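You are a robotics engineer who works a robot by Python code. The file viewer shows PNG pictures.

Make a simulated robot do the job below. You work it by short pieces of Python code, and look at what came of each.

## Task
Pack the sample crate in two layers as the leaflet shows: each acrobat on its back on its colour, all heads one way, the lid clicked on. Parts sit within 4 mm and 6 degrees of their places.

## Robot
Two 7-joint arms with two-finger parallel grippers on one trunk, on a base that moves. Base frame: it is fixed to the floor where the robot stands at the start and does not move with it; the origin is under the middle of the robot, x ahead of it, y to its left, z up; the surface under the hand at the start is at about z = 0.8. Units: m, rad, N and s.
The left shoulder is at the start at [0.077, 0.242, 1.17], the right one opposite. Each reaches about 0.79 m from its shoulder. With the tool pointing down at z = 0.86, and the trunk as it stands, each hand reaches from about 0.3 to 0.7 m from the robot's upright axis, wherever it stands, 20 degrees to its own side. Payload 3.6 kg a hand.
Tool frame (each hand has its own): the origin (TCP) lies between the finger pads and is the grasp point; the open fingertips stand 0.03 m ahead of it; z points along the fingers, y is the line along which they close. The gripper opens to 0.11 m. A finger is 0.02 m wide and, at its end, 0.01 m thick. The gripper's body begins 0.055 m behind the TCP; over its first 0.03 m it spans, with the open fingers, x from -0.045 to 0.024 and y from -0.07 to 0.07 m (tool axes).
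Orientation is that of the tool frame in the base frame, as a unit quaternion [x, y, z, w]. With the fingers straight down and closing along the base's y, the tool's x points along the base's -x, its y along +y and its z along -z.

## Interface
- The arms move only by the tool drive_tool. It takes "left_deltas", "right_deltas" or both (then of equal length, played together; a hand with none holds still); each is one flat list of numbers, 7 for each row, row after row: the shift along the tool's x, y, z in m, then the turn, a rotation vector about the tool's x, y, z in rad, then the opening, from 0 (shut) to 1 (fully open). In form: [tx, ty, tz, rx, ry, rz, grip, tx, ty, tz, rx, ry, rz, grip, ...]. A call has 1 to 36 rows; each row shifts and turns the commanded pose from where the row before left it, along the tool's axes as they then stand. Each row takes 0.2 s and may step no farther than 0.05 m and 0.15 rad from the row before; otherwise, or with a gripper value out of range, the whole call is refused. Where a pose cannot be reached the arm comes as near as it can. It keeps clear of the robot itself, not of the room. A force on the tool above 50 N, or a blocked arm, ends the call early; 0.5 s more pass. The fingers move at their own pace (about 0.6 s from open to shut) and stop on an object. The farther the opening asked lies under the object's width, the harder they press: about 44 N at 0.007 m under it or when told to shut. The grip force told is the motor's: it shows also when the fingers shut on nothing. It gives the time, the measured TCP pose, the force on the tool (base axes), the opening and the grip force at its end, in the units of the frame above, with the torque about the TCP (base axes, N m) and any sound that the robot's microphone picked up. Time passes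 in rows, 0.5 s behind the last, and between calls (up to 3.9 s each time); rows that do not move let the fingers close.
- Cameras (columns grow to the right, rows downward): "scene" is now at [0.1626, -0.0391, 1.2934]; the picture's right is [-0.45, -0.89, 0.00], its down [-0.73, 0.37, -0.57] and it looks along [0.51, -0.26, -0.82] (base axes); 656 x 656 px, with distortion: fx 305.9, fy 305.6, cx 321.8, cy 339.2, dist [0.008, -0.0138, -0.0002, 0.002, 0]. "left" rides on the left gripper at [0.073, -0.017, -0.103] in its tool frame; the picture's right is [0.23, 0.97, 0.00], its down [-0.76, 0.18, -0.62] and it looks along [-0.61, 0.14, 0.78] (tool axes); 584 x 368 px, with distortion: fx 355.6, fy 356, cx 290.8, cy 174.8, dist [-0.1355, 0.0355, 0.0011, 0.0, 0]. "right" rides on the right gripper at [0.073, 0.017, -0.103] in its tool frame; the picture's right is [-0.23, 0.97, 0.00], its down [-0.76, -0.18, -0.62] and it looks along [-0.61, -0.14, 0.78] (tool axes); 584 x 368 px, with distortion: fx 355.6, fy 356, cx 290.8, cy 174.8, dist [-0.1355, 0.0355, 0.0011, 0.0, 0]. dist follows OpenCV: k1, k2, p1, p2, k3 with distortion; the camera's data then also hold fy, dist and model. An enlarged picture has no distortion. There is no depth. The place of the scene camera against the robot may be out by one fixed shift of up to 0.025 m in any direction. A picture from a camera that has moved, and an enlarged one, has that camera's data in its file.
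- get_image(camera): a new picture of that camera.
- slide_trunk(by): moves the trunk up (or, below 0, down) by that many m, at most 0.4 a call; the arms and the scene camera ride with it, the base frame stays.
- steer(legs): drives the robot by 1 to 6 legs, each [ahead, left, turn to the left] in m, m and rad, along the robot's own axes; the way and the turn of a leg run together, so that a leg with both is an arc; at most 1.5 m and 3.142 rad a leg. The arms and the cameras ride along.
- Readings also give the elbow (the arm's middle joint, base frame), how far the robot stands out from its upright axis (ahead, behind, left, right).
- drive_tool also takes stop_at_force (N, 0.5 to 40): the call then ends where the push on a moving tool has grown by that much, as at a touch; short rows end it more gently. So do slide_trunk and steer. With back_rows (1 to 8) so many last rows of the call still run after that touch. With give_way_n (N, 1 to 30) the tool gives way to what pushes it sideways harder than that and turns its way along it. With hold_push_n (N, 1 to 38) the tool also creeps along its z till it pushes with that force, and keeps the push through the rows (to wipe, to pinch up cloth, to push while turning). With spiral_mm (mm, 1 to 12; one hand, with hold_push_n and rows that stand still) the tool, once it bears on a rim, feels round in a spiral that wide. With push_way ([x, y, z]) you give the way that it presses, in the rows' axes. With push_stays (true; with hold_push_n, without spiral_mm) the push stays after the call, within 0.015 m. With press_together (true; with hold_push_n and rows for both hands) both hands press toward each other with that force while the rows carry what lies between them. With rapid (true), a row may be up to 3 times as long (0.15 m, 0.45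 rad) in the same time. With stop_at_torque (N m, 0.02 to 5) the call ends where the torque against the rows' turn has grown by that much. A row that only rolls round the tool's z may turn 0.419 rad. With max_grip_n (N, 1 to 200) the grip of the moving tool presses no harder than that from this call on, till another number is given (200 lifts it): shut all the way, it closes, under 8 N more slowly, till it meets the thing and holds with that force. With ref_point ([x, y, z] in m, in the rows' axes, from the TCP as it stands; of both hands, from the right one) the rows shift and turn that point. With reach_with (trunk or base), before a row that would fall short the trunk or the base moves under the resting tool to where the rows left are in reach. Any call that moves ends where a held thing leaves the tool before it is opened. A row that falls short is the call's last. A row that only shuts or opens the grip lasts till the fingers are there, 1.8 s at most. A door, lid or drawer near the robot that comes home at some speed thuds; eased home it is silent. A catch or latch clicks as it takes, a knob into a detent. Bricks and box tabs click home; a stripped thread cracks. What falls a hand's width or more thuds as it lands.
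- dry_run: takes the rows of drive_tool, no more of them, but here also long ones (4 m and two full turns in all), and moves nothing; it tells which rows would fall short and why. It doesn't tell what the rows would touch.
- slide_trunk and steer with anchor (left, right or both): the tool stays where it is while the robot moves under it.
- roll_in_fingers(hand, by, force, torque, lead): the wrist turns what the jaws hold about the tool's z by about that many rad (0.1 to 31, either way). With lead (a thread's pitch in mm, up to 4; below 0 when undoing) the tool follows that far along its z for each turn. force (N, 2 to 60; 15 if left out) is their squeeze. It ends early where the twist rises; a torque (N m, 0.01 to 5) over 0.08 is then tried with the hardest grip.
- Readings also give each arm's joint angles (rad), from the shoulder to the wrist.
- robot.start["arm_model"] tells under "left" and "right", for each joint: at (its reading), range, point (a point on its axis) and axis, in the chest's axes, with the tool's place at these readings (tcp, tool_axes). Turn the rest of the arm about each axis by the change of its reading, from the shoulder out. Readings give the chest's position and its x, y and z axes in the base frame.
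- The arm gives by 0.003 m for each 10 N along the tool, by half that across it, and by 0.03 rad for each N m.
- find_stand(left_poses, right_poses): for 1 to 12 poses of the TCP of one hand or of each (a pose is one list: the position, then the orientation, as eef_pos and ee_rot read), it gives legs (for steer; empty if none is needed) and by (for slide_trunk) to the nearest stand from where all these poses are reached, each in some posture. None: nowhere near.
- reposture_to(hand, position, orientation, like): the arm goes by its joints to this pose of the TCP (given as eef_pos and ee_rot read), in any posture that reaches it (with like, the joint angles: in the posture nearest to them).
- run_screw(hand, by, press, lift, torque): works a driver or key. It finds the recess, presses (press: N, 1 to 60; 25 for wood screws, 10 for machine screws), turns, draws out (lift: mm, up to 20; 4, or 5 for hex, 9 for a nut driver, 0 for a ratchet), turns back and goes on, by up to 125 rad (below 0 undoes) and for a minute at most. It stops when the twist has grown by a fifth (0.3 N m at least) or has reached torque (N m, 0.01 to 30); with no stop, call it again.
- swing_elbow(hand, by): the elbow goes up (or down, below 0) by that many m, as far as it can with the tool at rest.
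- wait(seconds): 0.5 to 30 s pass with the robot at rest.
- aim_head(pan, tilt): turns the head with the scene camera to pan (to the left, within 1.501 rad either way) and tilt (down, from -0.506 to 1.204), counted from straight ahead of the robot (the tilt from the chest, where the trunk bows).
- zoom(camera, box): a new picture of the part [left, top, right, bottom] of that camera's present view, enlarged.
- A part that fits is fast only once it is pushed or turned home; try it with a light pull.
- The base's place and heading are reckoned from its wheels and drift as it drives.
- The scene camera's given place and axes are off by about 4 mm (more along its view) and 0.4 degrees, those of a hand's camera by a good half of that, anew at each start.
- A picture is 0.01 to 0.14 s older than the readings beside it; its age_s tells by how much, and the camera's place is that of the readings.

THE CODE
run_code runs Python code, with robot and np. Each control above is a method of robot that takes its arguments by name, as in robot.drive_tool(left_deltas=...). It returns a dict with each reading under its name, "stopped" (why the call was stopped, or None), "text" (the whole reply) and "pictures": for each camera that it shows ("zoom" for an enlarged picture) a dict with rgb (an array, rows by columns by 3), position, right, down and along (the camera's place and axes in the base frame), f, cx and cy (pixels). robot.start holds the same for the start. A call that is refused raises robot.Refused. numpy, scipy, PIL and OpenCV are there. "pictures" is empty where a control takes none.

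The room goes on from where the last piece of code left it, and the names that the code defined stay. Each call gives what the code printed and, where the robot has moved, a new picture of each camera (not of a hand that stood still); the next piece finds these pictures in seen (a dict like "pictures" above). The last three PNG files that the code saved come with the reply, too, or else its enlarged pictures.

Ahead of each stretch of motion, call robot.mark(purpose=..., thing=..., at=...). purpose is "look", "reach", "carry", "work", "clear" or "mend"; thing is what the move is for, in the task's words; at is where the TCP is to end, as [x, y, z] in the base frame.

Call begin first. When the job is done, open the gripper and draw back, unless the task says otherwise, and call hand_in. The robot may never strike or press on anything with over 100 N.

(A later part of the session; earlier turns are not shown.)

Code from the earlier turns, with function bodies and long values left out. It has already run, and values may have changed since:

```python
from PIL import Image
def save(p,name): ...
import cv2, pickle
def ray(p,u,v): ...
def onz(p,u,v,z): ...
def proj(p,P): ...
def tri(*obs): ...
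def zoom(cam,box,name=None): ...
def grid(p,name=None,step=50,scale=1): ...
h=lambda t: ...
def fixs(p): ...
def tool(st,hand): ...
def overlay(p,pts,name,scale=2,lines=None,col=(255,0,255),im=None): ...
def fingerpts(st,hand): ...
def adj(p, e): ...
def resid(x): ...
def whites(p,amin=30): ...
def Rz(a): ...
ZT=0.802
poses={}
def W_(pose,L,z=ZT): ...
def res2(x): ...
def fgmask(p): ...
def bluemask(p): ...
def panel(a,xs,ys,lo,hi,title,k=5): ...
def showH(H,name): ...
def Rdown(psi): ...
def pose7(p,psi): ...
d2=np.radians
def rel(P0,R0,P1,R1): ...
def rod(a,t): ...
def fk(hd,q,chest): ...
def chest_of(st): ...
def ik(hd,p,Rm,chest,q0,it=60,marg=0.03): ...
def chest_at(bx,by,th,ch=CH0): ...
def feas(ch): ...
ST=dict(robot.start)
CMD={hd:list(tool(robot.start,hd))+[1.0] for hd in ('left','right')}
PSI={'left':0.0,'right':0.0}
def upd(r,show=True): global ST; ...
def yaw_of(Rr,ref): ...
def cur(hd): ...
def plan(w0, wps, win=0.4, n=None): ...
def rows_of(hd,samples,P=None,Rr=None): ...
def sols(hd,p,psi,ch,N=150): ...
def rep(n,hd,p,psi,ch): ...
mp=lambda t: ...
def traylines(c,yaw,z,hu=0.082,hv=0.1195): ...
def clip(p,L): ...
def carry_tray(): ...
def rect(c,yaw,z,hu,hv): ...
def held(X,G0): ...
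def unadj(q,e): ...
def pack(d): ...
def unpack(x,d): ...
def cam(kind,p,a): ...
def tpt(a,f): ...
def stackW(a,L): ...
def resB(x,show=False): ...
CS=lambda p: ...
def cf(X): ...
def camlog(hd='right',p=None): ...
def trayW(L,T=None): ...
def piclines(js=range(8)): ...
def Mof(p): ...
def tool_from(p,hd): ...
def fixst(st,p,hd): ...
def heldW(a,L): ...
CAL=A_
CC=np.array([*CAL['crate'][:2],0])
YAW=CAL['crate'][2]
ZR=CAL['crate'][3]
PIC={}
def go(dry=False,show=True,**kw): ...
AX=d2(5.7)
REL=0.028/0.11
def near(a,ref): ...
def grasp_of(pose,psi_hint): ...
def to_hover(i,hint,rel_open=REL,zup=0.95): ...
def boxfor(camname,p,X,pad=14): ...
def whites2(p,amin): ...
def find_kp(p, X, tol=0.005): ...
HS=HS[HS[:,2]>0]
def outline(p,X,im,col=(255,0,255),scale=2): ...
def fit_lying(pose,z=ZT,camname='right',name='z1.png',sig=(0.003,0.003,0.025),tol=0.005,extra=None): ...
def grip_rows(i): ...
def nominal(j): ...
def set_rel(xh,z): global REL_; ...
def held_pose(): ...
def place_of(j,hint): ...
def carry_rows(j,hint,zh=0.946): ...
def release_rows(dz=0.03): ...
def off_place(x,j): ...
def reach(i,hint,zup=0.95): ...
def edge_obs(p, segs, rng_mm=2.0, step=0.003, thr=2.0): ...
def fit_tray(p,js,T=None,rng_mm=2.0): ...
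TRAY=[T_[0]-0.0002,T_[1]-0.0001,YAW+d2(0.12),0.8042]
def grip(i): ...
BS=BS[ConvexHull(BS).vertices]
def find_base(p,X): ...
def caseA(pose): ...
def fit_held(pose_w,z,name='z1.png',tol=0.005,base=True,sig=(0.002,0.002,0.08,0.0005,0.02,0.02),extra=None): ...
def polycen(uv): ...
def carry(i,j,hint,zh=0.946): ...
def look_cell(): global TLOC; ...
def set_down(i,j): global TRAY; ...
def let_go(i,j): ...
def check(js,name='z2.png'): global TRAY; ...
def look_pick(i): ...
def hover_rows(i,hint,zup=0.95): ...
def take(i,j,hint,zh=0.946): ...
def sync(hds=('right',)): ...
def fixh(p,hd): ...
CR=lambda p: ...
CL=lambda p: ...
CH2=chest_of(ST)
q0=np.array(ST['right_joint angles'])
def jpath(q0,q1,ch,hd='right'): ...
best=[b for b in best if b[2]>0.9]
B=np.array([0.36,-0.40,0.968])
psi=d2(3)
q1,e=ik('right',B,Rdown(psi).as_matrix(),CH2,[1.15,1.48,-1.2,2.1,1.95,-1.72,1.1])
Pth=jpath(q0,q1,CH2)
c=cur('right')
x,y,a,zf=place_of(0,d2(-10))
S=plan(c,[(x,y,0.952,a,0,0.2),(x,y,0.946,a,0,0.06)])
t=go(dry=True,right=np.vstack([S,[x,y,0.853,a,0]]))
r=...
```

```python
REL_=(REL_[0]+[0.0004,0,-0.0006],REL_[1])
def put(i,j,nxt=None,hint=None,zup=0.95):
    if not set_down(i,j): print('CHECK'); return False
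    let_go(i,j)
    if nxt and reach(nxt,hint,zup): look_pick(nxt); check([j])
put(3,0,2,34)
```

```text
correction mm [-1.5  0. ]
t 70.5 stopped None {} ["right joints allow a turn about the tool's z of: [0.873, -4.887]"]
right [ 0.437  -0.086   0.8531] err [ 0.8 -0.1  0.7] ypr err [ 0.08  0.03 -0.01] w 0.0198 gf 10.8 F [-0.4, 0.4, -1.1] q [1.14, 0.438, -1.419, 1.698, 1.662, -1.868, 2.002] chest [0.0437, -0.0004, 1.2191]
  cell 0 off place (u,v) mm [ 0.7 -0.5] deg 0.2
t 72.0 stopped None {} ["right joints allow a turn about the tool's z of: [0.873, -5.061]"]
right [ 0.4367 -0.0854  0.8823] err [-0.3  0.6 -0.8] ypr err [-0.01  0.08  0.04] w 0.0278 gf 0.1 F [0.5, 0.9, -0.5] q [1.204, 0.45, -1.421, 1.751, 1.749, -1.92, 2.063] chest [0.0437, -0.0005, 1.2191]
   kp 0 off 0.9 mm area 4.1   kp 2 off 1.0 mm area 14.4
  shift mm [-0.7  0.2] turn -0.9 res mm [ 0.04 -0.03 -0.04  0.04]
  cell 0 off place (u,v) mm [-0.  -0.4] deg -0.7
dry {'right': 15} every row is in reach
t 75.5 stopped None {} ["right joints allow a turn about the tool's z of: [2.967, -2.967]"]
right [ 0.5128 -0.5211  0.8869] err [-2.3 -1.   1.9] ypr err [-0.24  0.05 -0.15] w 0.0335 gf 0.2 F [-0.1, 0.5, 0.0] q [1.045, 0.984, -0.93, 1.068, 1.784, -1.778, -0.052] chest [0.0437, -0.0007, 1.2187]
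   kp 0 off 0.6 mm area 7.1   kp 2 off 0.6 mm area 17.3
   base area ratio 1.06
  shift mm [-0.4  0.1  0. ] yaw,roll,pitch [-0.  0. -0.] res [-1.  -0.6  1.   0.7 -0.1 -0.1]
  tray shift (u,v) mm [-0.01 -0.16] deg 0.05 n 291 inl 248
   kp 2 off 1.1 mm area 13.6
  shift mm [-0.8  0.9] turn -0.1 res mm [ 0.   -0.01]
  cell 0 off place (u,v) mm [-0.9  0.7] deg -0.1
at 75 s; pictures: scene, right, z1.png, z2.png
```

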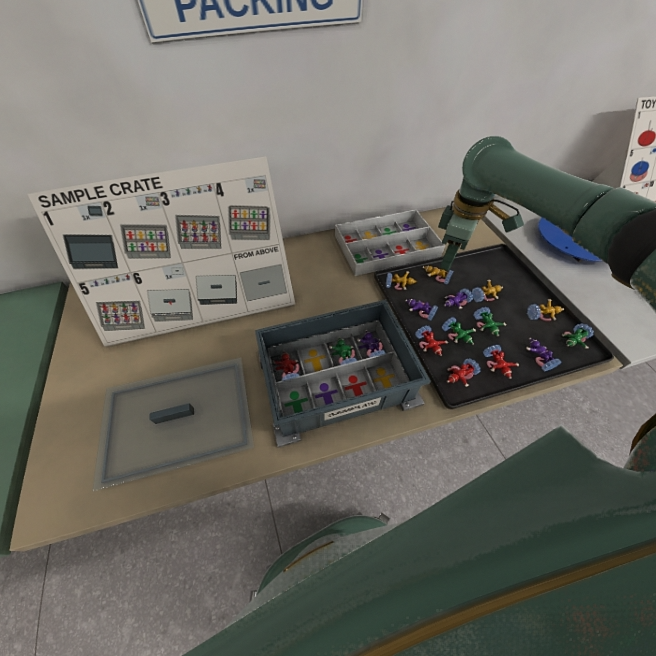

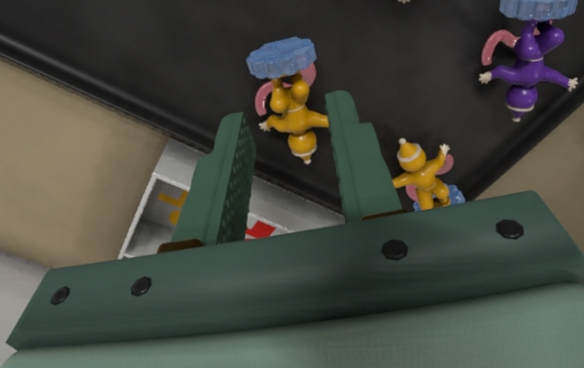

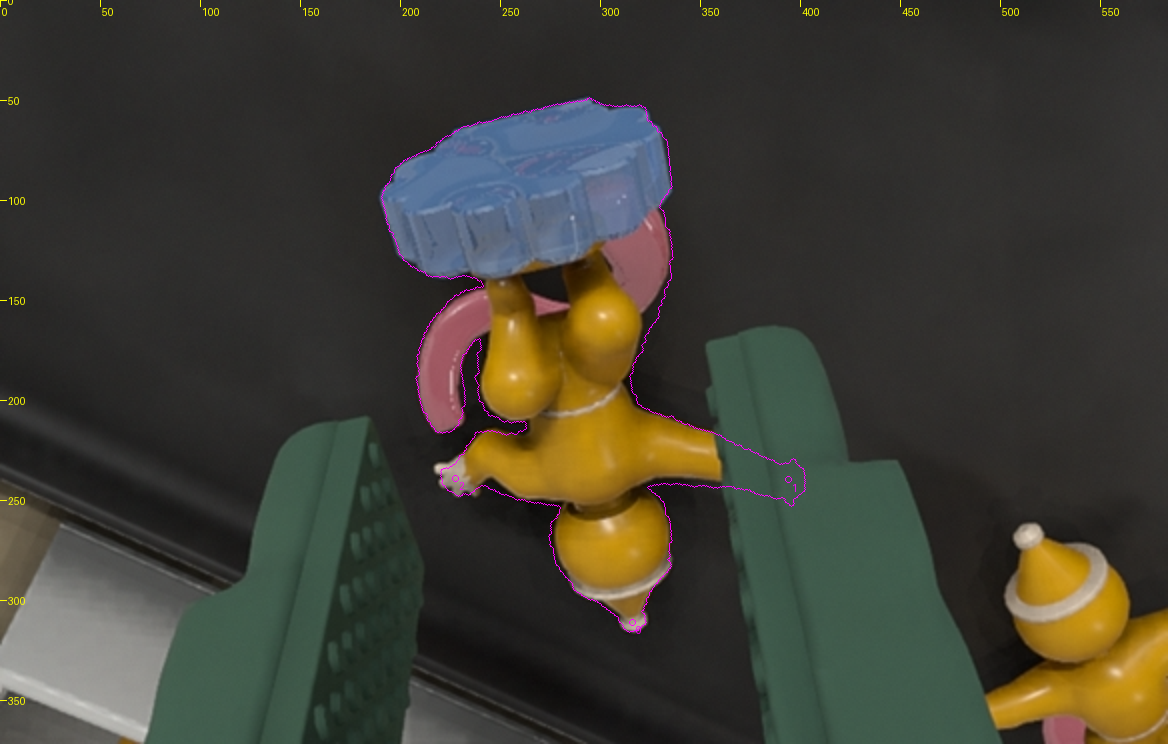

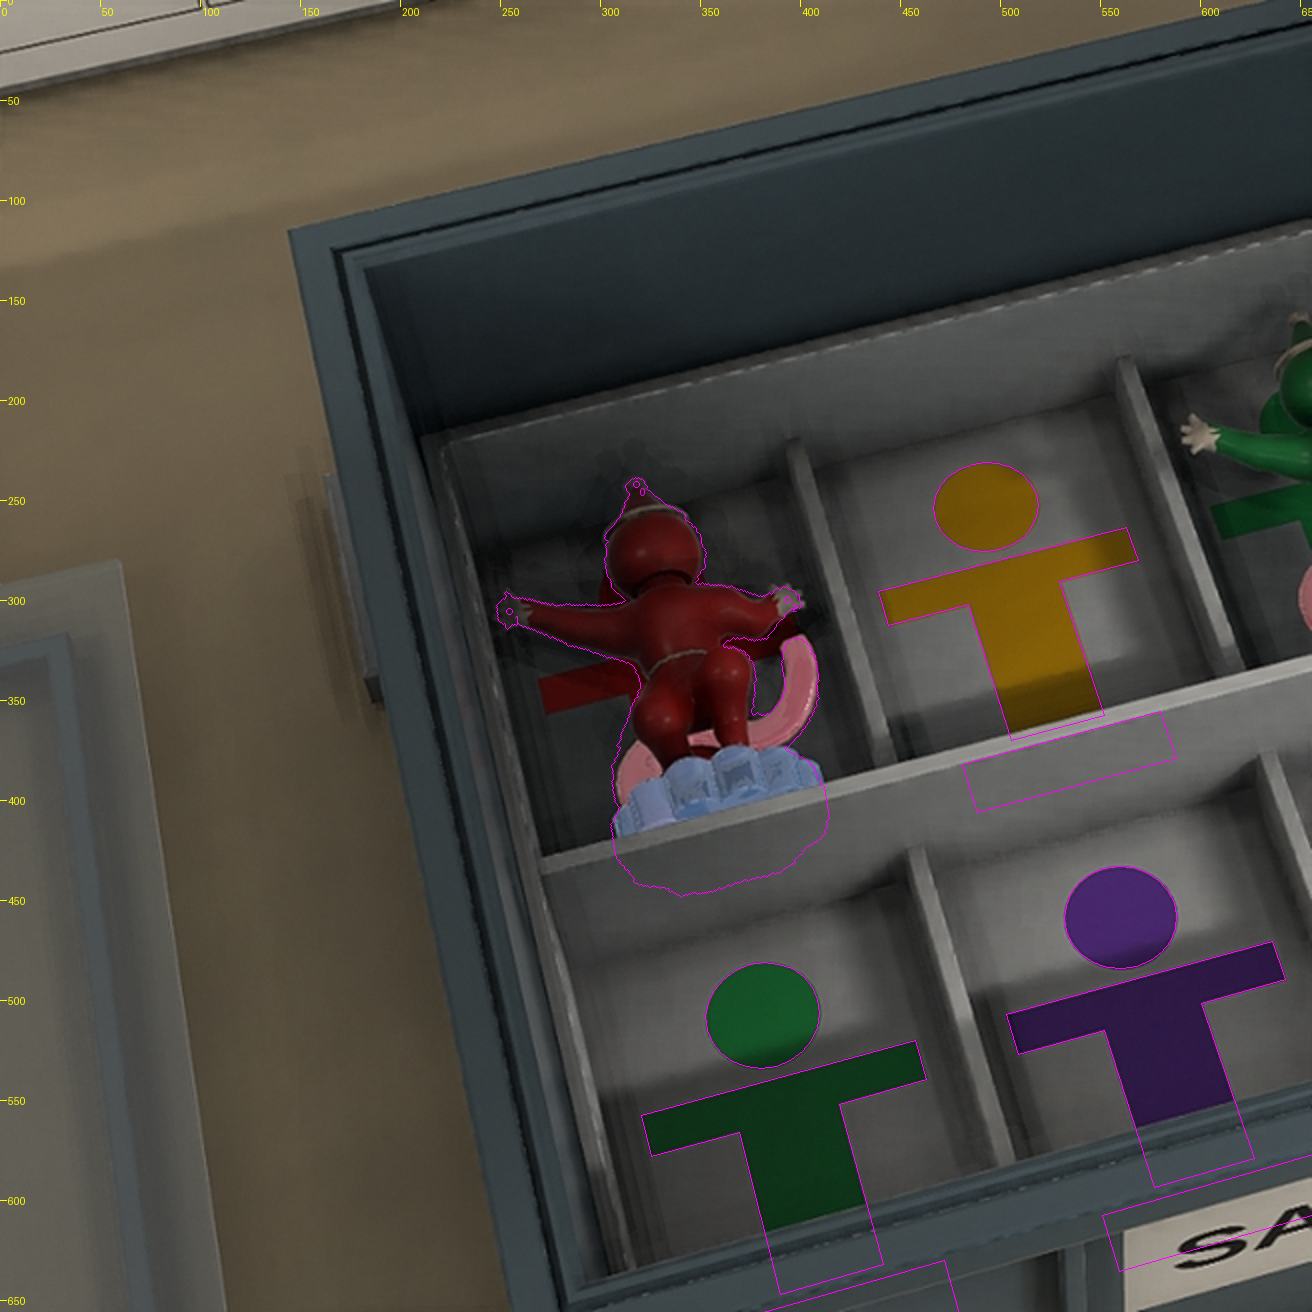

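```python
SHEET=[]
class Shot:
    def __init__(s,im,uv): s.im=im;s.uv=uv
    def save(s,name):
        c=(s.uv.min(0)+s.uv.max(0))/2; w=(s.uv.max(0)-s.uv.min(0)).max()*0.72
        SHEET.append(s.im.crop((int(c[0]-w),int(c[1]-w),int(c[0]+w),int(c[1]+w))).resize((300,300),Image.LANCZOS))
def outline(p,X,im,col=(255,0,255),scale=2):
    uv=np.round((proj(p,X)+0.5)*scale).astype(int); m=np.zeros((im.height,im.width),np.uint8)
    rad=max(1,int(0.0004*scale*p['f']/np.linalg.norm(X.mean(0)-p['position'])))
    for u,v in uv:
        if -5<u<im.width+5 and -5<v<im.height+5: cv2.circle(m,(int(u),int(v)),rad,1,-1)
    a=np.array(im); cs,_=cv2.findContours(m,cv2.RETR_EXTERNAL,cv2.CHAIN_APPROX_NONE); cv2.drawContours(a,cs,-1,col,2); return Shot(Image.fromarray(a),uv)
def sheet():
    n=len(SHEET); k=min(max(n,1),5); im=Image.new('RGB',(300*k,300*max(1,(n+k-1)//k)))
    for i,s in enumerate(SHEET): im.paste(s,(300*(i%k),300*(i//k)))
    im.save('sheet.png'); SHEET.clear()
def still_held():
    hp,hz=held_pose(); p=CR(PIC['right'])
    if caseA(hp):
        m=np.zeros(p['rgb'].shape[:2],np.uint8); cv2.fillConvexPoly(m,cv2.convexHull(np.round(proj(p,W_(hp,BS,hz))).astype(np.int32)),1)
        rgb=p['rgb'].astype(float); b=(rgb[...,2]>rgb[...,0]*1.08)&(rgb[...,2]>90); fr=b[m>0].mean(); print('  base cover %.2f'%fr); return fr>0.85
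    return True
def cycle(i,j,hint,nxt=None,nhint=None,zh=0.946,zup=0.95):
    r=grip(i); w=r['right_grip_width']
    xh=fit_held(poses[i],ZT); set_rel(xh,ZT); dy=np.degrees(near(2*(REL_[1]+AX),0)/2); print('  in hand',(REL_[0]*1000).round(1),dy.round(1))
    if not(0.017<w<0.023) or r['stopped'] or abs(dy)>5: print('ODD GRIP'); return False
    if not carry(i,j,hint,zh): return False
    hp,hz=held_pose(); x2,hz=look_cell()
    if not still_held() or np.linalg.norm(x2[:2]-hp[:2])>0.0015 or abs(ST['right_grip_width']-w)>0.001: print('SLIP?'); return False
    return put(i,j,nxt,nhint,zup)
def go(dry=False,show=True,**kw):
    args={};S={}
    hds=[hd for hd in ('left','right') if hd in kw]
    for hd in hds: S[hd]=np.array(kw.pop(hd)); args[hd+'_deltas']=rows_of(hd,S[hd])
    if dry:
        t=robot.dry_run(**args)['text']
        if 'every row' not in t or show=='all': print('dry',{k:len(v) for k,v in S.items()},t)
        return t
    r=robot.drive_tool(**args,**kw)
    for hd in S: PSI[hd]=S[hd][-1][3]; CMD[hd][2]=S[hd][-1][4]
    upd(r,show=False); sync(hds)
    known=('time_s','left_','right_','trunk travel','robot x','stands out','chest ','head pan','left joints allow','right joints allow')
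    other=[l for l in r['text'].split('\n') if l and not l.startswith(known)]
    for hd in S:
        P,Rr=tool(ST,hd)
        print('t',r['time_s'],hd,P,'err',((P-S[hd][-1][:3])*1000).round(1),'w',r.get(hd+'_grip_width'),'F',r.get(hd+'_wrist_force'),'q',np.round(r.get(hd+'_joint angles'),1),*other)
    return r
cycle(2,1,-10,5,31); sheet()
```

```text
t 78.0 right [ 0.5151 -0.5185  0.8487] err [ 0.4  1.4 -0.8] w 0.0196 F [0.8, 0.4, -0.4] q [ 1.   0.9 -0.9  1.   1.7 -1.7 -0.1]
   kp 0 off 1.3 mm area 7.1
   base area ratio 1.06
  shift mm [-1.   0.7  0. ] yaw,roll,pitch [ 0.3  0.1 -0.3] res [-0.1 -0.1 -0.   0.1]
  in hand [  9.3   3.  -46.7] 0.4
t 81.3 right [ 0.4249 -0.1435  0.9458] err [-1.5 -0.  -0.2] w 0.0196 F [0.4, 0.3, 0.0] q [ 1.3  0.7 -1.4  2.   1.9 -2.   2.1]

  shift mm [0. 0. 0.] yaw,roll,pitch [0. 0. 0.] res []
  tray shift (u,v) mm [-0.01 -0.84] deg 0.12 n 89 inl 80
  base cover 0.95
  correction mm [ 1.4 -0.5]
t 83.4 right [ 0.4273 -0.1431  0.8519] err [ 1.   0.9 -0.6] w 0.0196 F [0.8, 0.4, -0.1] q [ 1.1  0.6 -1.4  1.8  1.6 -1.9  1.9]
  cell 1 off place (u,v) mm [0.8 0.5] deg 0.3
t 84.6 right [ 0.4272 -0.1442  0.8815] err [-0.1 -1.  -0.4] w 0.028 F [-0.7, -0.5, -0.3] q [ 1.1  0.6 -1.4  1.9  1.7 -1.9  2. ]
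   kp 2 off 0.6 mm area 12.7
  shift mm [-0.6 -0.1] turn -0.1 res mm [0.   0.01]
  cell 1 off place (u,v) mm [0.2 0.4] deg 0.2
t 87.3 right [ 0.4418 -0.4166  0.8865] err [-1.6  0.5  1.5] w 0.0334 F [-0.7, -0.1, 0.2] q [ 0.9  1.2 -1.1  1.7  1.8 -1.7  0.5]
   kp 0 off 1.3 mm area 6.6   kp 2 off 1.7 mm area 17.3
   base area ratio 1.08
  shift mm [-1.5 -0.1 -0. ] yaw,roll,pitch [-0.1  0.   0. ] res [-0.6 -0.   0.7  1.  -0.1 -0.5]
  tray shift (u,v) mm [ 0.   -0.18] deg 0.08 n 230 inl 189
   kp 1 off 1.1 mm area 16.3
  shift mm [0. 1.] turn 0.2 res mm [ 0.01 -0.  ]
  cell 1 off place (u,v) mm [-0.1  1. ] deg 0.2
at 87 s; pictures: scene, right, sheet.png
```

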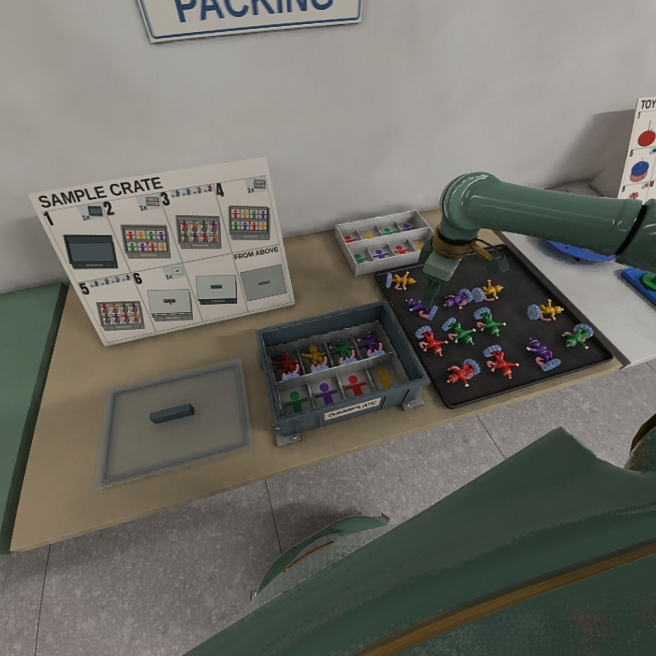

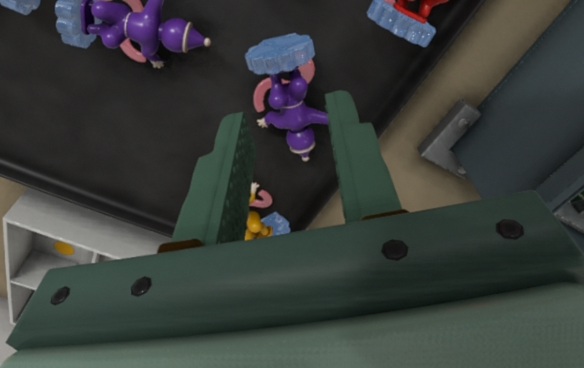

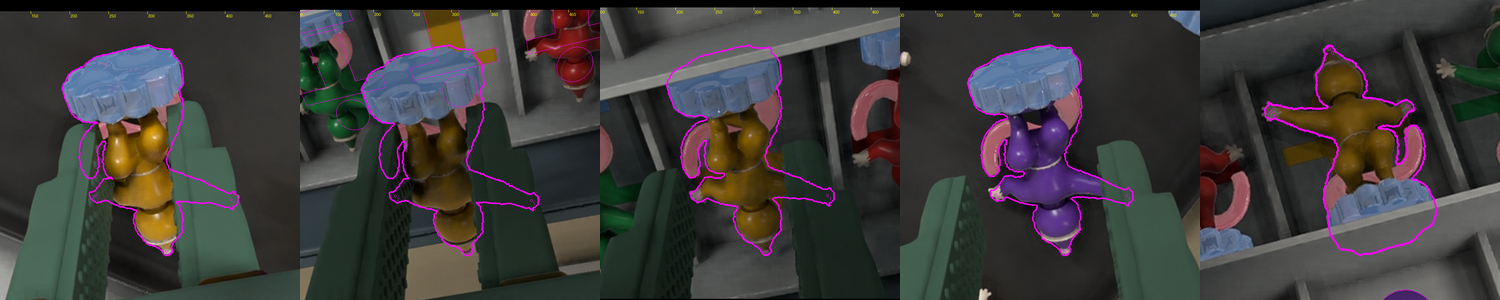

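```python
cycle(5,5,-10,9,-4); sheet()
```

```text
t 90.0 right [ 0.4431 -0.4166  0.8491] err [ 1.1  0.5 -0.4] w 0.0196 F [-1.0, -1.4, 1.2] q [ 0.9  1.1 -1.1  1.6  1.7 -1.6  0.4]
   kp 0 off 1.1 mm area 6.2
   base area ratio 1.06
  shift mm [1.  0.7 0. ] yaw,roll,pitch [ 0.2  0.  -0.1] res [-0.  -0.1 -0.  -0. ]
  in hand [ 10.8   3.1 -47.1] 0.6
t 93.1 right [ 0.3439 -0.1301  0.9464] err [-1.3 -1.1  0.4] w 0.0196 F [-0.3, 0.7, -0.1] q [ 1.3  0.7 -1.4  2.2  1.9 -2.   2.4]
   kp 0 off 0.2 mm area 5.8
  shift mm [ 0.   0.1 -0. ] yaw,roll,pitch [0.1 0.  0. ] res [-0.  0.]
  tray shift (u,v) mm [ 0.17 -0.62] deg 0.15 n 182 inl 103
  base cover 0.98
  correction mm [1.3 0.5]
t 94.9 right [ 0.3458 -0.1286  0.8521] err [ 0.6  1.  -0.9] w 0.0196 F [0.6, -0.2, 0.0] q [ 1.   0.7 -1.4  2.1  1.6 -1.9  2.2]
  cell 5 off place (u,v) mm [0.5 0.6] deg 0.3
t 96.0 right [ 0.345  -0.1296  0.8832] err [-0.8 -1.   1. ] w 0.0275 F [0.1, 0.0, -0.5] q [ 1.1  0.7 -1.4  2.2  1.7 -2.   2.3]
   kp 0 off 1.4 mm area 7.4   kp 2 off 1.6 mm area 13.2
  shift mm [ 0.  -1.6] turn 0.3 res mm [-0.11 -0.08  0.12  0.05]
  cell 5 off place (u,v) mm [ 0.8 -1. ] deg 0.6
t 98.8 right [ 0.3765 -0.375   0.8842] err [-0.1 -0.2 -0.8] w 0.0338 F [-0.5, -0.1, 0.5] q [ 0.9  1.3 -1.2  2.   1.7 -1.6  1.3]
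   kp 1 off 0.5 mm area 26.9   kp 2 off 0.7 mm area 22.0
  shift mm [-0.5 -0.   0. ] yaw,roll,pitch [ 0.4 -0.  -0. ] res [ 0.3 -0.1 -0.3  0.1]
  tray shift (u,v) mm [ 0.08 -0.1 ] deg 0.08 n 169 inl 143
   kp 0 off 0.7 mm area 5.4   kp 1 off 0.8 mm area 22.2   kp 2 off 0.9 mm area 13.4
  shift mm [0.8 0.3] turn -0.2 res mm [-0.13  0.02  0.06 -0.08  0.07  0.06]
  cell 5 off place (u,v) mm [0.8 0.4] deg -0.2
at 99 s; pictures: scene, right, sheet.png
```

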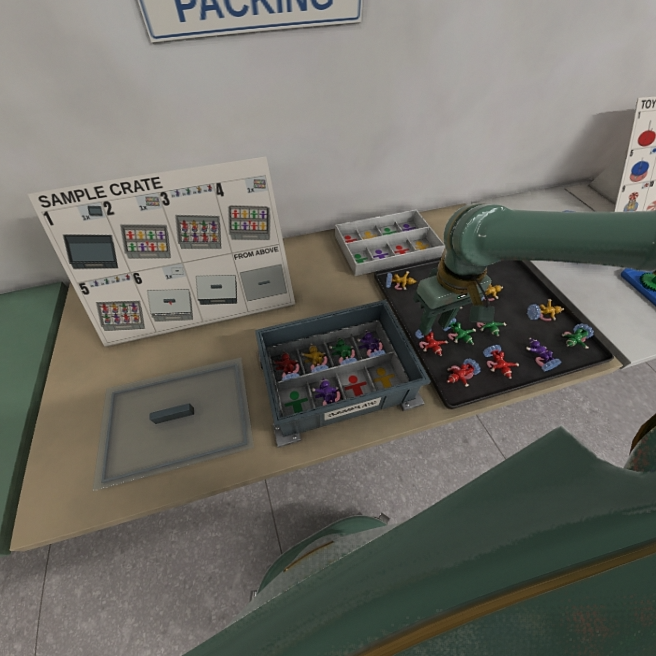

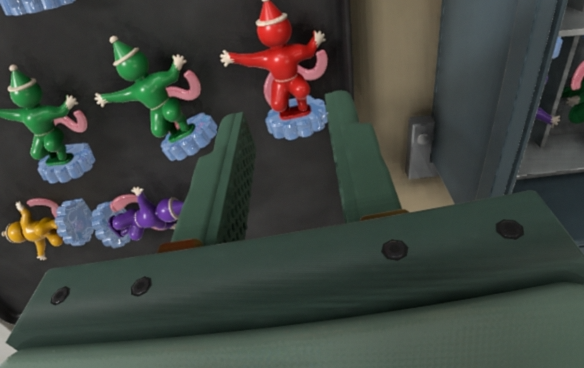

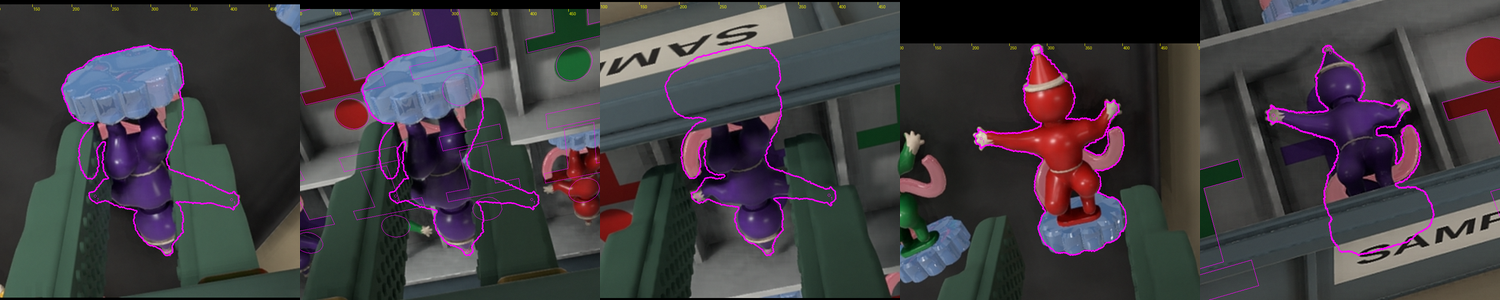

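```python
cycle(9,6,170,11,166); sheet()
```

```text
t 101.4 right [ 0.3767 -0.3742  0.85  ] err [0.6 0.6 0.5] w 0.0196 F [-0.7, 0.9, 1.4] q [ 0.9  1.3 -1.2  2.   1.6 -1.5  1.2]
   kp 0 off 1.5 mm area 10.5   kp 1 off 1.0 mm area 24.6   kp 2 off 0.9 mm area 21.2
  shift mm [ 1.1  0.1 -0.2] yaw,roll,pitch [-0.3  0.1 -0.8] res [-0.4 -1.1  0.4  0.4 -0.   0.8]
  in hand [-10.3  -3.2 -48. ] -0.5
t 107.3 right [ 0.3344 -0.1877  0.9451] err [-0.9 -0.1 -0.9] w 0.0195 F [0.5, -0.7, -0.1] q [ 1.   0.8 -1.1  2.3  2.  -2.3 -0.8]
   kp 0 off 0.3 mm area 8.8   kp 1 off 0.2 mm area 18.9   kp 2 off 0.4 mm area 28.2
  shift mm [-0.  -0.2 -0.3] yaw,roll,pitch [ 0.  -0.2 -0.9] res [-0.3 -1.5  0.4  0.8 -0.1  1. ]
  tray shift (u,v) mm [-0.93 -0.84] deg -0.16 n 123 inl 79
  correction mm [ 0.2 -0.2]
t 109.1 right [ 0.3348 -0.1872  0.8541] err [0.2 0.7 0.2] w 0.0195 F [-0.7, 0.2, 1.3] q [ 0.7  0.8 -1.1  2.2  1.6 -2.1 -1.1]
  cell 6 off place (u,v) mm [-0.6  0.3] deg 0.2
t 110.3 right [ 0.3343 -0.1881  0.8844] err [-0.5 -0.9  0.3] w 0.0276 F [-0.5, 0.0, 0.4] q [ 0.8  0.8 -1.1  2.3  1.7 -2.2 -1. ]
   kp 1 off 0.5 mm area 26.0   kp 2 off 0.2 mm area 23.8
  shift mm [-0.3 -0.3] turn 0.3 res mm [-0.06  0.    0.06  0.01]
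  cell 6 off place (u,v) mm [-0.9 -0. ] deg 0.5
t 113.3 right [ 0.3612 -0.5166  0.8852] err [0.2 0.6 0.2] w 0.0338 F [0.9, 0.8, 0.2] q [ 0.4  1.5 -0.7  1.8  1.8 -1.4 -2.3]
   kp 0 off 1.6 mm area 7.6   kp 2 off 1.3 mm area 16.8
   base area ratio 1.07
  shift mm [-1.3  0.9  0.1] yaw,roll,pitch [ 0.1 -0.  -0. ] res [-0.9 -0.7  0.9  0.4 -0.1 -0. ]
  tray shift (u,v) mm [ 0.05 -0.16] deg 0.09 n 113 inl 87
   kp 0 off 0.7 mm area 5.6   kp 1 off 0.7 mm area 25.7   kp 2 off 0.7 mm area 10.2
  shift mm [-0.3  0.6] turn 0.1 res mm [-0.1  -0.05 -0.01 -0.02  0.11  0.05]
  cell 6 off place (u,v) mm [-0.4  0.5] deg 0.1
at 113 s; pictures: scene, right, sheet.png
```

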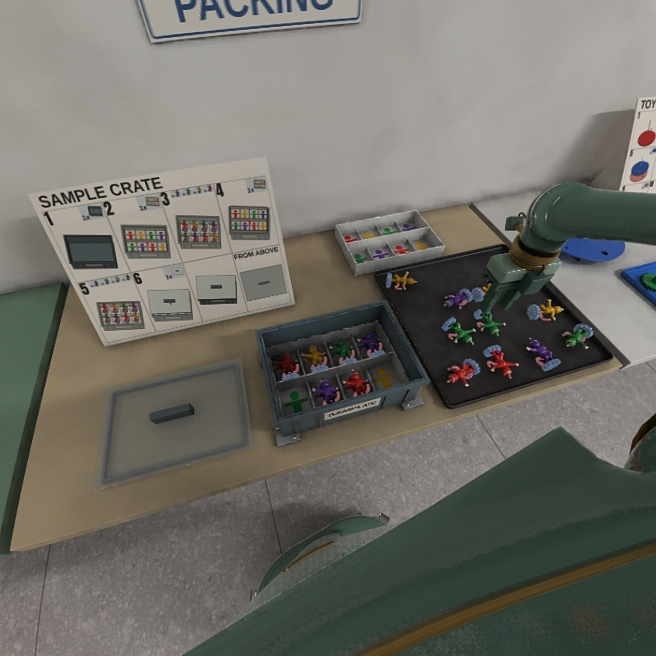

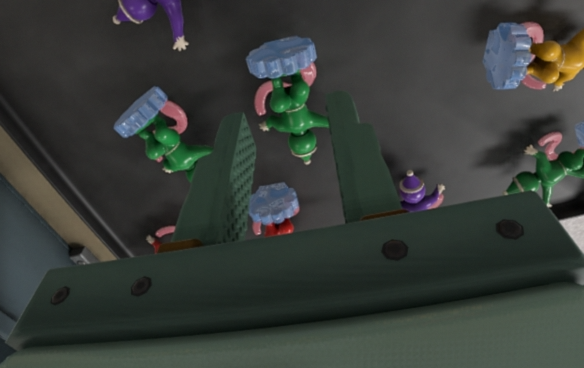

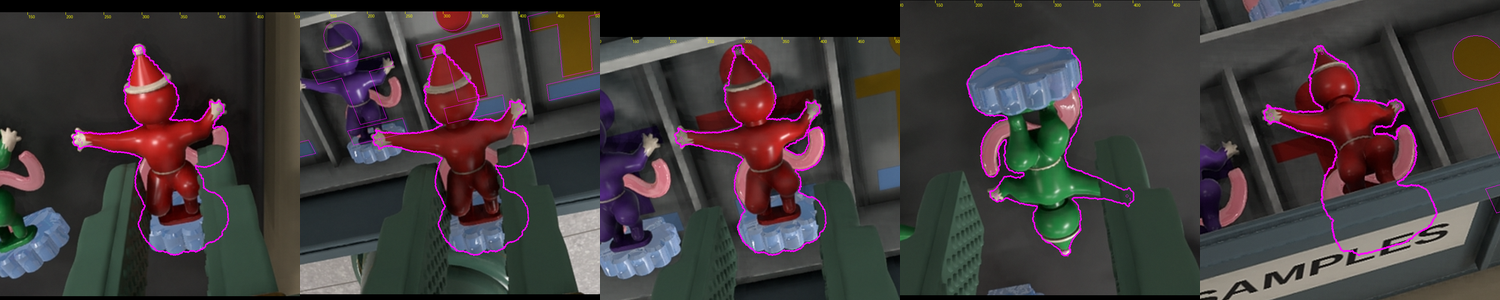

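```python
cycle(11,4,-10,1,55); sheet()
```

```text
t 115.8 right [ 0.3601 -0.5157  0.8482] err [ 0.3  0.6 -1.3] w 0.0194 F [0.1, -0.9, 1.6] q [ 0.4  1.4 -0.8  1.7  1.7 -1.4 -2.3]
   kp 0 off 0.2 mm area 7.2
   base area ratio 1.05
  shift mm [0.2 0.2 0. ] yaw,roll,pitch [ 0.6  0.  -0.2] res [-0.  -0.1  0.   0.1]
  in hand [ 10.8   3.3 -46.2] 0.6
t 121.4 right [ 0.3568 -0.0718  0.9473] err [ 1.3 -0.7  1.3] w 0.0194 F [-0.1, 0.5, 0.3] q [ 1.3  0.5 -1.4  2.1  2.  -2.1  2.5]
   kp 0 off 0.1 mm area 5.8
  shift mm [-0.1  0.  -0. ] yaw,roll,pitch [-0.  -0.   0.1] res [0. 0.]
  tray shift (u,v) mm [-0.38  0.11] deg -0.06 n 87 inl 59
  base cover 0.97
  correction mm [-1.4  0.8]
t 123.4 right [ 0.3562 -0.0718  0.8522] err [ 0.9 -0.7  0.1] w 0.0194 F [-0.3, 0.0, 0.4] q [ 1.1  0.5 -1.5  2.   1.6 -2.   2.3]
  cell 4 off place (u,v) mm [ 0.8 -0.5] deg -0.1
t 124.6 right [ 0.356  -0.0716  0.8825] err [-0.2  0.2  0.3] w 0.0276 F [0.0, -0.2, -0.9] q [ 1.1  0.5 -1.5  2.   1.7 -2.   2.4]
   kp 0 off 1.0 mm area 6.2   kp 2 off 0.8 mm area 11.3
  shift mm [ 0.  -0.8] turn -0.2 res mm [ 0.09  0.08 -0.08 -0.07]
  cell 4 off place (u,v) mm [ 1.  -1.3] deg -0.3
t 127.9 right [ 0.5463 -0.4128  0.8816] err [-0.5 -0.7 -3.4] w 0.0335 F [0.2, -0.4, -0.5] q [ 1.   0.8 -0.8  1.2  1.7 -1.9 -0.1]
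   kp 0 off 0.9 mm area 10.9   kp 1 off 1.0 mm area 26.4   kp 2 off 1.3 mm area 26.1
  shift mm [-1.1 -0.2 -0.1] yaw,roll,pitch [ 0.2  0.  -0. ] res [-0.4 -1.2  0.4  0.5 -0.   0.9]
  tray shift (u,v) mm [ 0.01 -0.07] deg 0.1 n 56 inl 45
   kp 0 off 1.2 mm area 4.0   kp 1 off 1.6 mm area 11.5   kp 2 off 0.5 mm area 14.0
  shift mm [ 0.3 -0.8] turn -0.6 res mm [-0.08 -0.13 -0.48  0.1   0.57  0.  ]
  cell 4 off place (u,v) mm [ 0.4 -0.8] deg -0.6
at 128 s; pictures: scene, right, sheet.png
```

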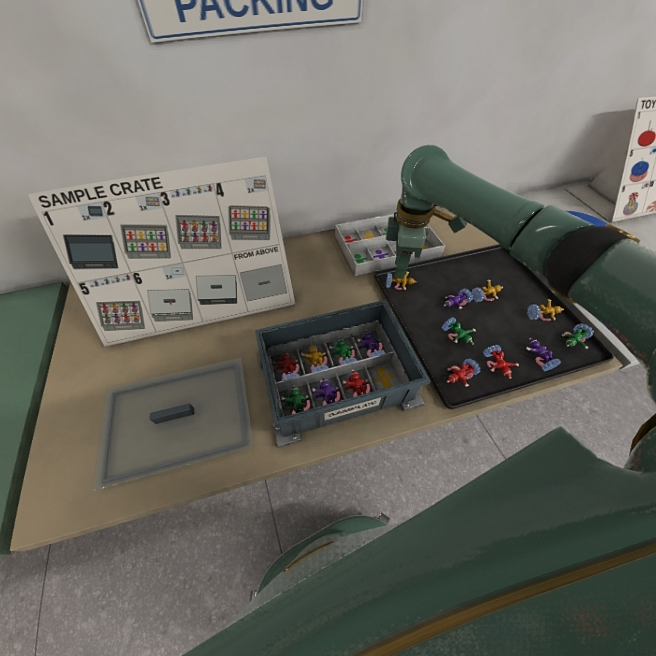

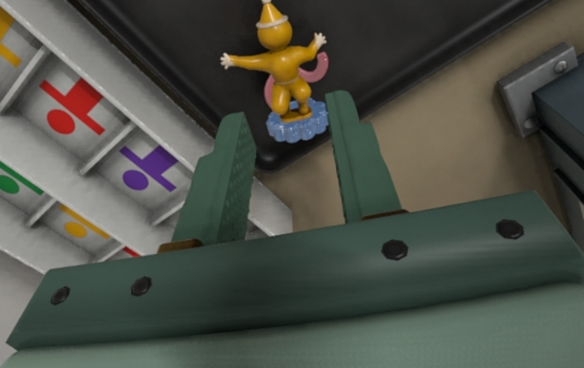

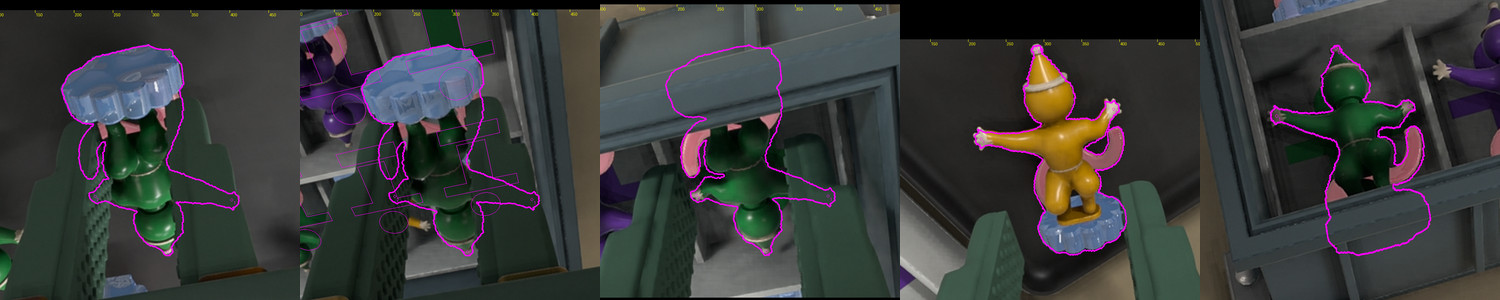

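```python
ok=cycle(1,7,170)
if ok is None:
    c=cur('right'); tc2=np.array([CAL['stack'][0],CAL['stack'][1],0]); TY2=CAL['stack'][2]
    S=plan(c,[(c[0],c[1],0.95,c[3],REL,0.18),(0.40,-0.32,0.95,d2(130),REL),(0.53,-0.41,0.925,TY2+d2(90),REL,0.18)])
    if 'every row' in go(dry=True,right=S):
        robot.mark(purpose='reach',thing='second tray',at=[float(tc2[0]),float(tc2[1]),0.851]); go(right=S)
sheet()
```

```text
t 130.6 right [ 0.5457 -0.4112  0.8514] err [-0.   1.1  1.9] w 0.0195 F [-0.1, 0.1, 0.6] q [ 1.   0.8 -0.8  1.1  1.6 -1.8 -0.2]
   kp 0 off 1.1 mm area 10.2   kp 1 off 0.9 mm area 23.1   kp 2 off 0.6 mm area 24.8
  shift mm [0.4 0.7 0. ] yaw,roll,pitch [ 0.1 -0.  -0.8] res [-0.2 -0.8  0.6  0.2 -0.3  0.6]
  in hand [-10.9  -3.4 -49.4] -0.3
t 134.9 right [ 0.3253 -0.2448  0.9453] err [ 0.9  0.9 -0.7] w 0.0195 F [1.0, 0.3, 0.0] q [ 0.7  1.  -0.8  2.4  2.  -2.3 -1. ]
   kp 0 off 0.2 mm area 9.6   kp 1 off 0.1 mm area 19.0   kp 2 off 0.3 mm area 24.2
  shift mm [-0.  -0.   0.1] yaw,roll,pitch [ 0.1 -0.5 -0.7] res [ 0.  -0.7  0.5  0.3 -0.6  0.4]
  tray shift (u,v) mm [-1.23  0.38] deg 0.18 n 32 inl 28
  correction mm [-1.5 -0.6]
t 136.6 right [ 0.3237 -0.2463  0.8552] err [-0.1 -0.9 -0.2] w 0.0195 F [0.2, 0.4, -0.5] q [ 0.4  0.9 -0.8  2.3  1.6 -2.1 -1.2]
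  cell 7 off place (u,v) mm [-0.6 -0.8] deg -0.1
t 137.8 right [ 0.3242 -0.2467  0.8859] err [ 0.6 -0.4  0.7] w 0.0277 F [0.3, 0.5, 0.4] q [ 0.5  0.9 -0.8  2.3  1.7 -2.2 -1.2]
   kp 1 off 1.3 mm area 21.5
  shift mm [-0.5 -1.1] turn -0.1 res mm [-0.01  0.  ]
  cell 7 off place (u,v) mm [-0.9 -2. ] deg -0.2
t 141.2 right [ 0.5306 -0.4086  0.9227] err [ 0.6  1.4 -2.3] w 0.0277 F [0.0, -1.0, -0.3] q [ 1.   0.8 -0.7  1.3  1.8 -2.1 -0.4]
at 141 s; pictures: scene, right, sheet.png
```

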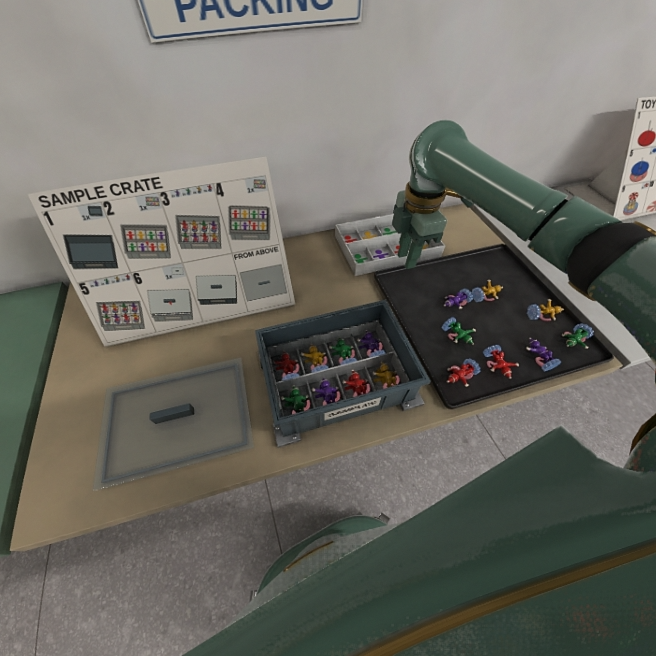

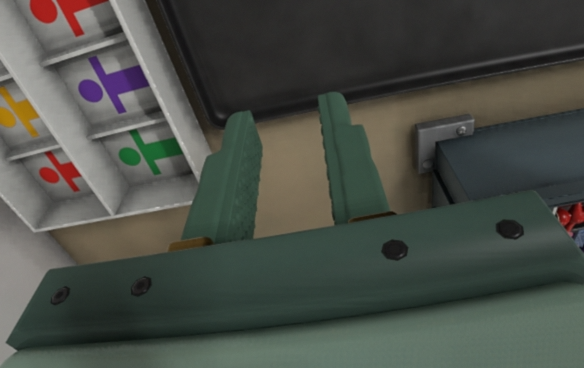

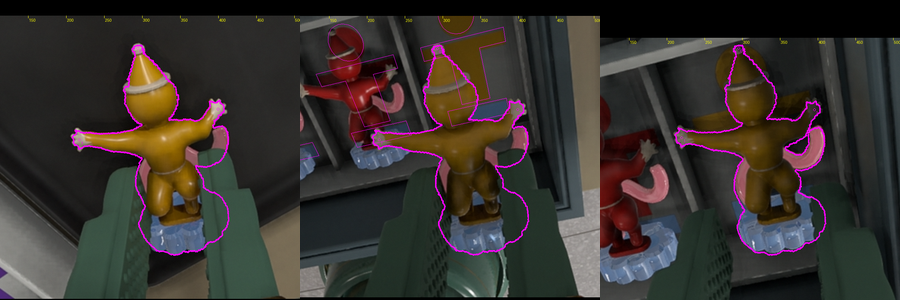

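```python
def whites2(p,amin):
    rgb=cv2.GaussianBlur(p['rgb'],(0,0),0.8).astype(float); mx=rgb.max(2);mn=rgb.min(2); s=(mx-mn)/np.maximum(mx,1)
    m=((s<0.32)&(s>0.06)&(mx>45)&(rgb[...,0]-rgb[...,2]>0.08*mx)&(rgb[...,1]-rgb[...,2]>0.02*mx)&(rgb[...,0]>=rgb[...,1])).astype(np.uint8)
    m=cv2.morphologyEx(m,cv2.MORPH_OPEN,np.ones((3,3),np.uint8))
    n,lab,stt,cen=cv2.connectedComponentsWithStats(m)
    return [(cen[k],stt[k]) for k in range(1,n) if stt[k,4]>=amin]
def survey(name='layer.png'):
    for j in range(8):
        N,zf=nominal(j); x,n=fit_lying(N,z=zf-0.001,camname='scene',sig=(0.004,0.004,0.05),name=None); off_place(x,j)
    b=boxfor('scene',CS(robot.get_image(camera='scene')['pictures']['scene']),rect(CC,YAW,ZR,0.095,0.132),pad=2)
    p=CS(zoom('scene',b)); q=dict(p); q['rgb']=(255*(p['rgb']/255.)**0.65).astype(np.uint8)
    im=overlay(q,None,None,lines=[rect(TRAY,TRAY[2],TRAY[3]+0.037,0.0821,0.1194),rect(CC,YAW,ZR,*CAL['cdim'][:2])],col=(0,255,255))
    for j in range(8):
        N,zf=nominal(j); a=np.array(im); uv=np.round((proj(p,W_(N,HS,zf-0.001))+0.5)*2).astype(int); m=np.zeros(a.shape[:2],np.uint8)
        for u,v in uv: cv2.circle(m,(int(u),int(v)),1,1,-1)
        cv2.drawContours(a,cv2.findContours(m,cv2.RETR_EXTERNAL,cv2.CHAIN_APPROX_NONE)[0],-1,(255,0,255),1); im=Image.fromarray(a)
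    im.crop((0,150,1312,1160)).save(name)
survey()
```

```text
kp 2 off 0.8 mm area 18.5
  shift mm [-0.7  0.5] turn -0.1 res mm [ 0.   -0.01]
  cell 0 off place (u,v) mm [-0.8  0.4] deg -0.1
   kp 0 off 1.4 mm area 6.4   kp 1 off 1.2 mm area 24.9   kp 2 off 1.2 mm area 18.4
  shift mm [0.2 1.2] turn 0.2 res mm [ 0.11  0.09 -0.04  0.01 -0.06 -0.1 ]
  cell 1 off place (u,v) mm [0.  1.2] deg 0.2
   kp 0 off 1.8 mm area 7.2   kp 1 off 1.6 mm area 28.7   kp 2 off 1.3 mm area 13.5
  shift mm [-0.4  1.6] turn 0.1 res mm [ 0.37  0.13  0.09  0.08 -0.45 -0.2 ]
  cell 2 off place (u,v) mm [-0.7  1.5] deg 0.1
   kp 0 off 0.6 mm area 5.1   kp 1 off 0.5 mm area 30.9
  shift mm [0.2 0.4] turn 0.2 res mm [-0.03  0.06  0.03 -0.06]
  cell 3 off place (u,v) mm [0.1 0.5] deg 0.2
   kp 0 off 0.9 mm area 6.7   kp 1 off 0.9 mm area 22.1   kp 2 off 0.6 mm area 18.1
  shift mm [ 0.2 -0.6] turn -0.4 res mm [ 0.02  0.04 -0.06  0.01  0.04 -0.04]
  cell 4 off place (u,v) mm [ 0.3 -0.6] deg -0.4
   kp 0 off 1.0 mm area 7.3   kp 1 off 1.0 mm area 27.5   kp 2 off 0.7 mm area 16.5
  shift mm [0.9 0.2] turn 0.1 res mm [ 0.2  -0.01  0.09  0.08 -0.28 -0.06]
  cell 5 off place (u,v) mm [0.9 0.3] deg 0.1
   kp 0 off 0.8 mm area 8.8   kp 1 off 0.6 mm area 30.8   kp 2 off 0.4 mm area 14.5
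  shift mm [-0.2  0.4] turn 0.6 res mm [ 0.01 -0.12  0.    0.06 -0.01  0.05]
  cell 6 off place (u,v) mm [-0.3  0.3] deg 0.6
   kp 0 off 0.5 mm area 4.3   kp 1 off 0.8 mm area 32.8
  shift mm [ 0.1 -0.8] turn 0.2 res mm [ 0.07 -0.11 -0.07  0.11]
  cell 7 off place (u,v) mm [ 0.3 -0.8] deg 0.2
at 141 s; pictures: layer.png
```

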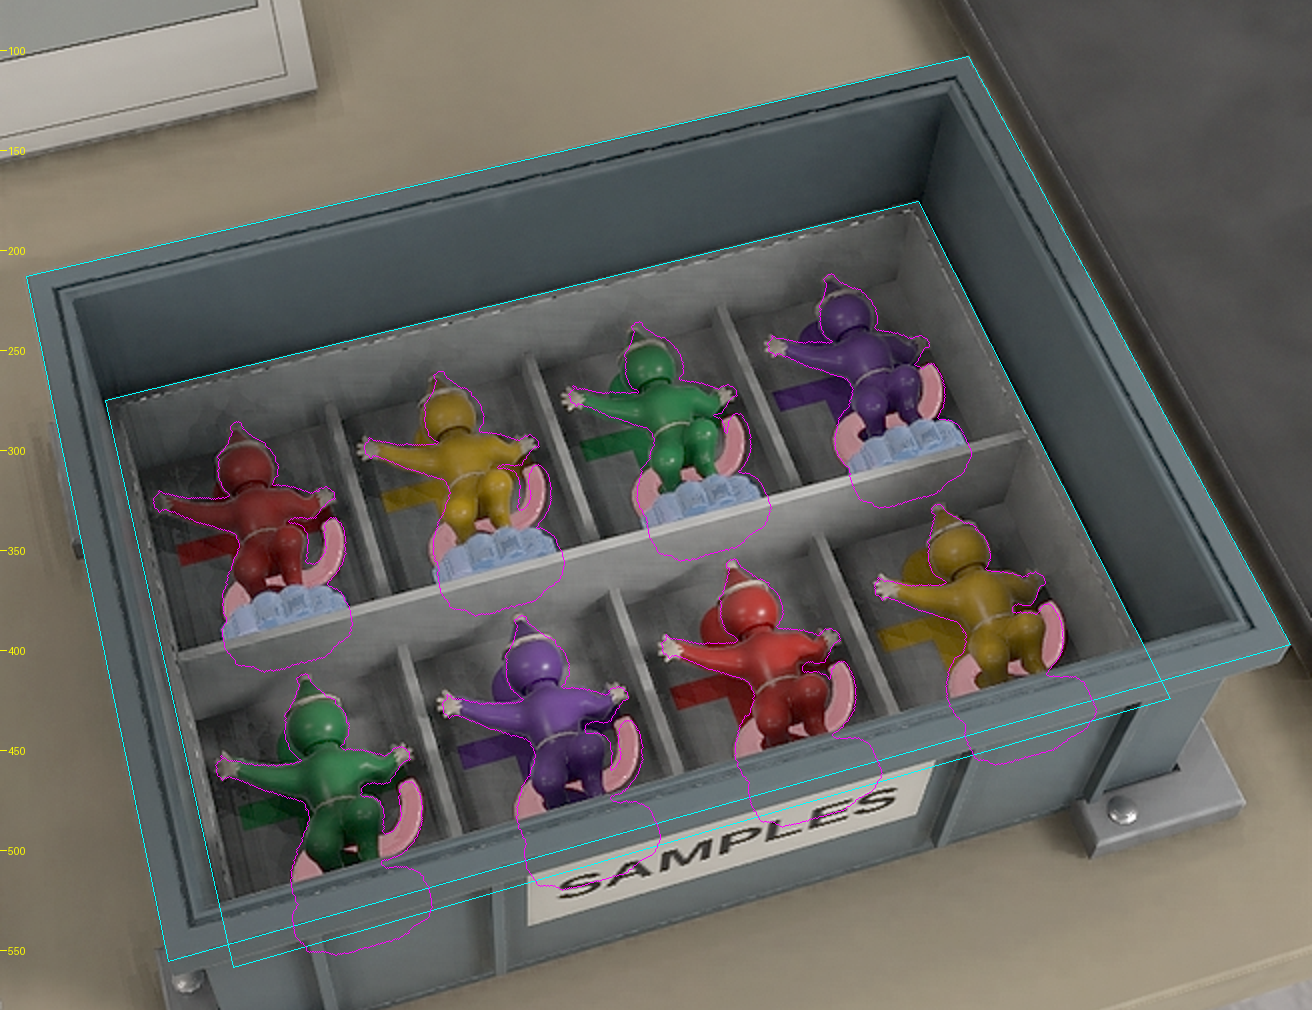

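```python
robot.mark(purpose='reach',thing='second tray',at=[float(tc2[0]),float(tc2[1]),0.851])
r=upd(robot.slide_trunk(by=-0.198,anchor='right')); sync(('right','left'))
q=TY2+d2(90); c=cur('right')
S=plan(c,[(tc2[0]-0.02,tc2[1]+0.008,0.897,q,REL,0.18),(tc2[0],tc2[1],0.884,q,REL,0.1)])
t=go(dry=True,right=np.vstack([S,[tc2[0],tc2[1],0.85,q,REL]]),show='all')
if 'every row' in t:
    go(right=S)
    p=CR(zoom('right',[40,0,540,300])); T2_=fit_tray(p,range(8),T=[tc2[0],tc2[1],TY2,0.801],rng_mm=2.5); print(T2_)
    overlay(p,None,'z1.png',scale=1,lines=clip(p,[trayW(l,T2_) for l in piclines()]))
```

```text
t 144.7 stopped None
left [0.4212 0.2503 0.9431] ypr [-100.23   -0.01   -0.16] w 0.0552 gf 0.1 F [0.3, -0.4, 0.3] q [2.265, 1.093, -1.513, 2.272, 2.702, -2.171, 0.225]
right [ 0.5309 -0.4085  0.9243] ypr [80.02 -0.25 -0.06] w 0.0277 gf 0.0 F [0.3, 1.0, 0.7] q [1.712, 1.155, -0.981, 1.717, 2.625, -2.615, 0.213]
dry {'right': 9} every row is in reach
t 146.8 right [ 0.6816 -0.4733  0.8813] err [-0.3  0.9 -2.7] w 0.0277 F [0.2, -0.2, 0.1] q [ 1.8  0.6 -0.9  0.5  1.9 -2.3 -0.7]
  tray shift (u,v) mm [-0.8  -0.77] deg 0.05 n 338 inl 186
[ 0.681  -0.4748 -0.1766  0.801 ]
at 147 s; pictures: scene, right, left, z1.png
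```

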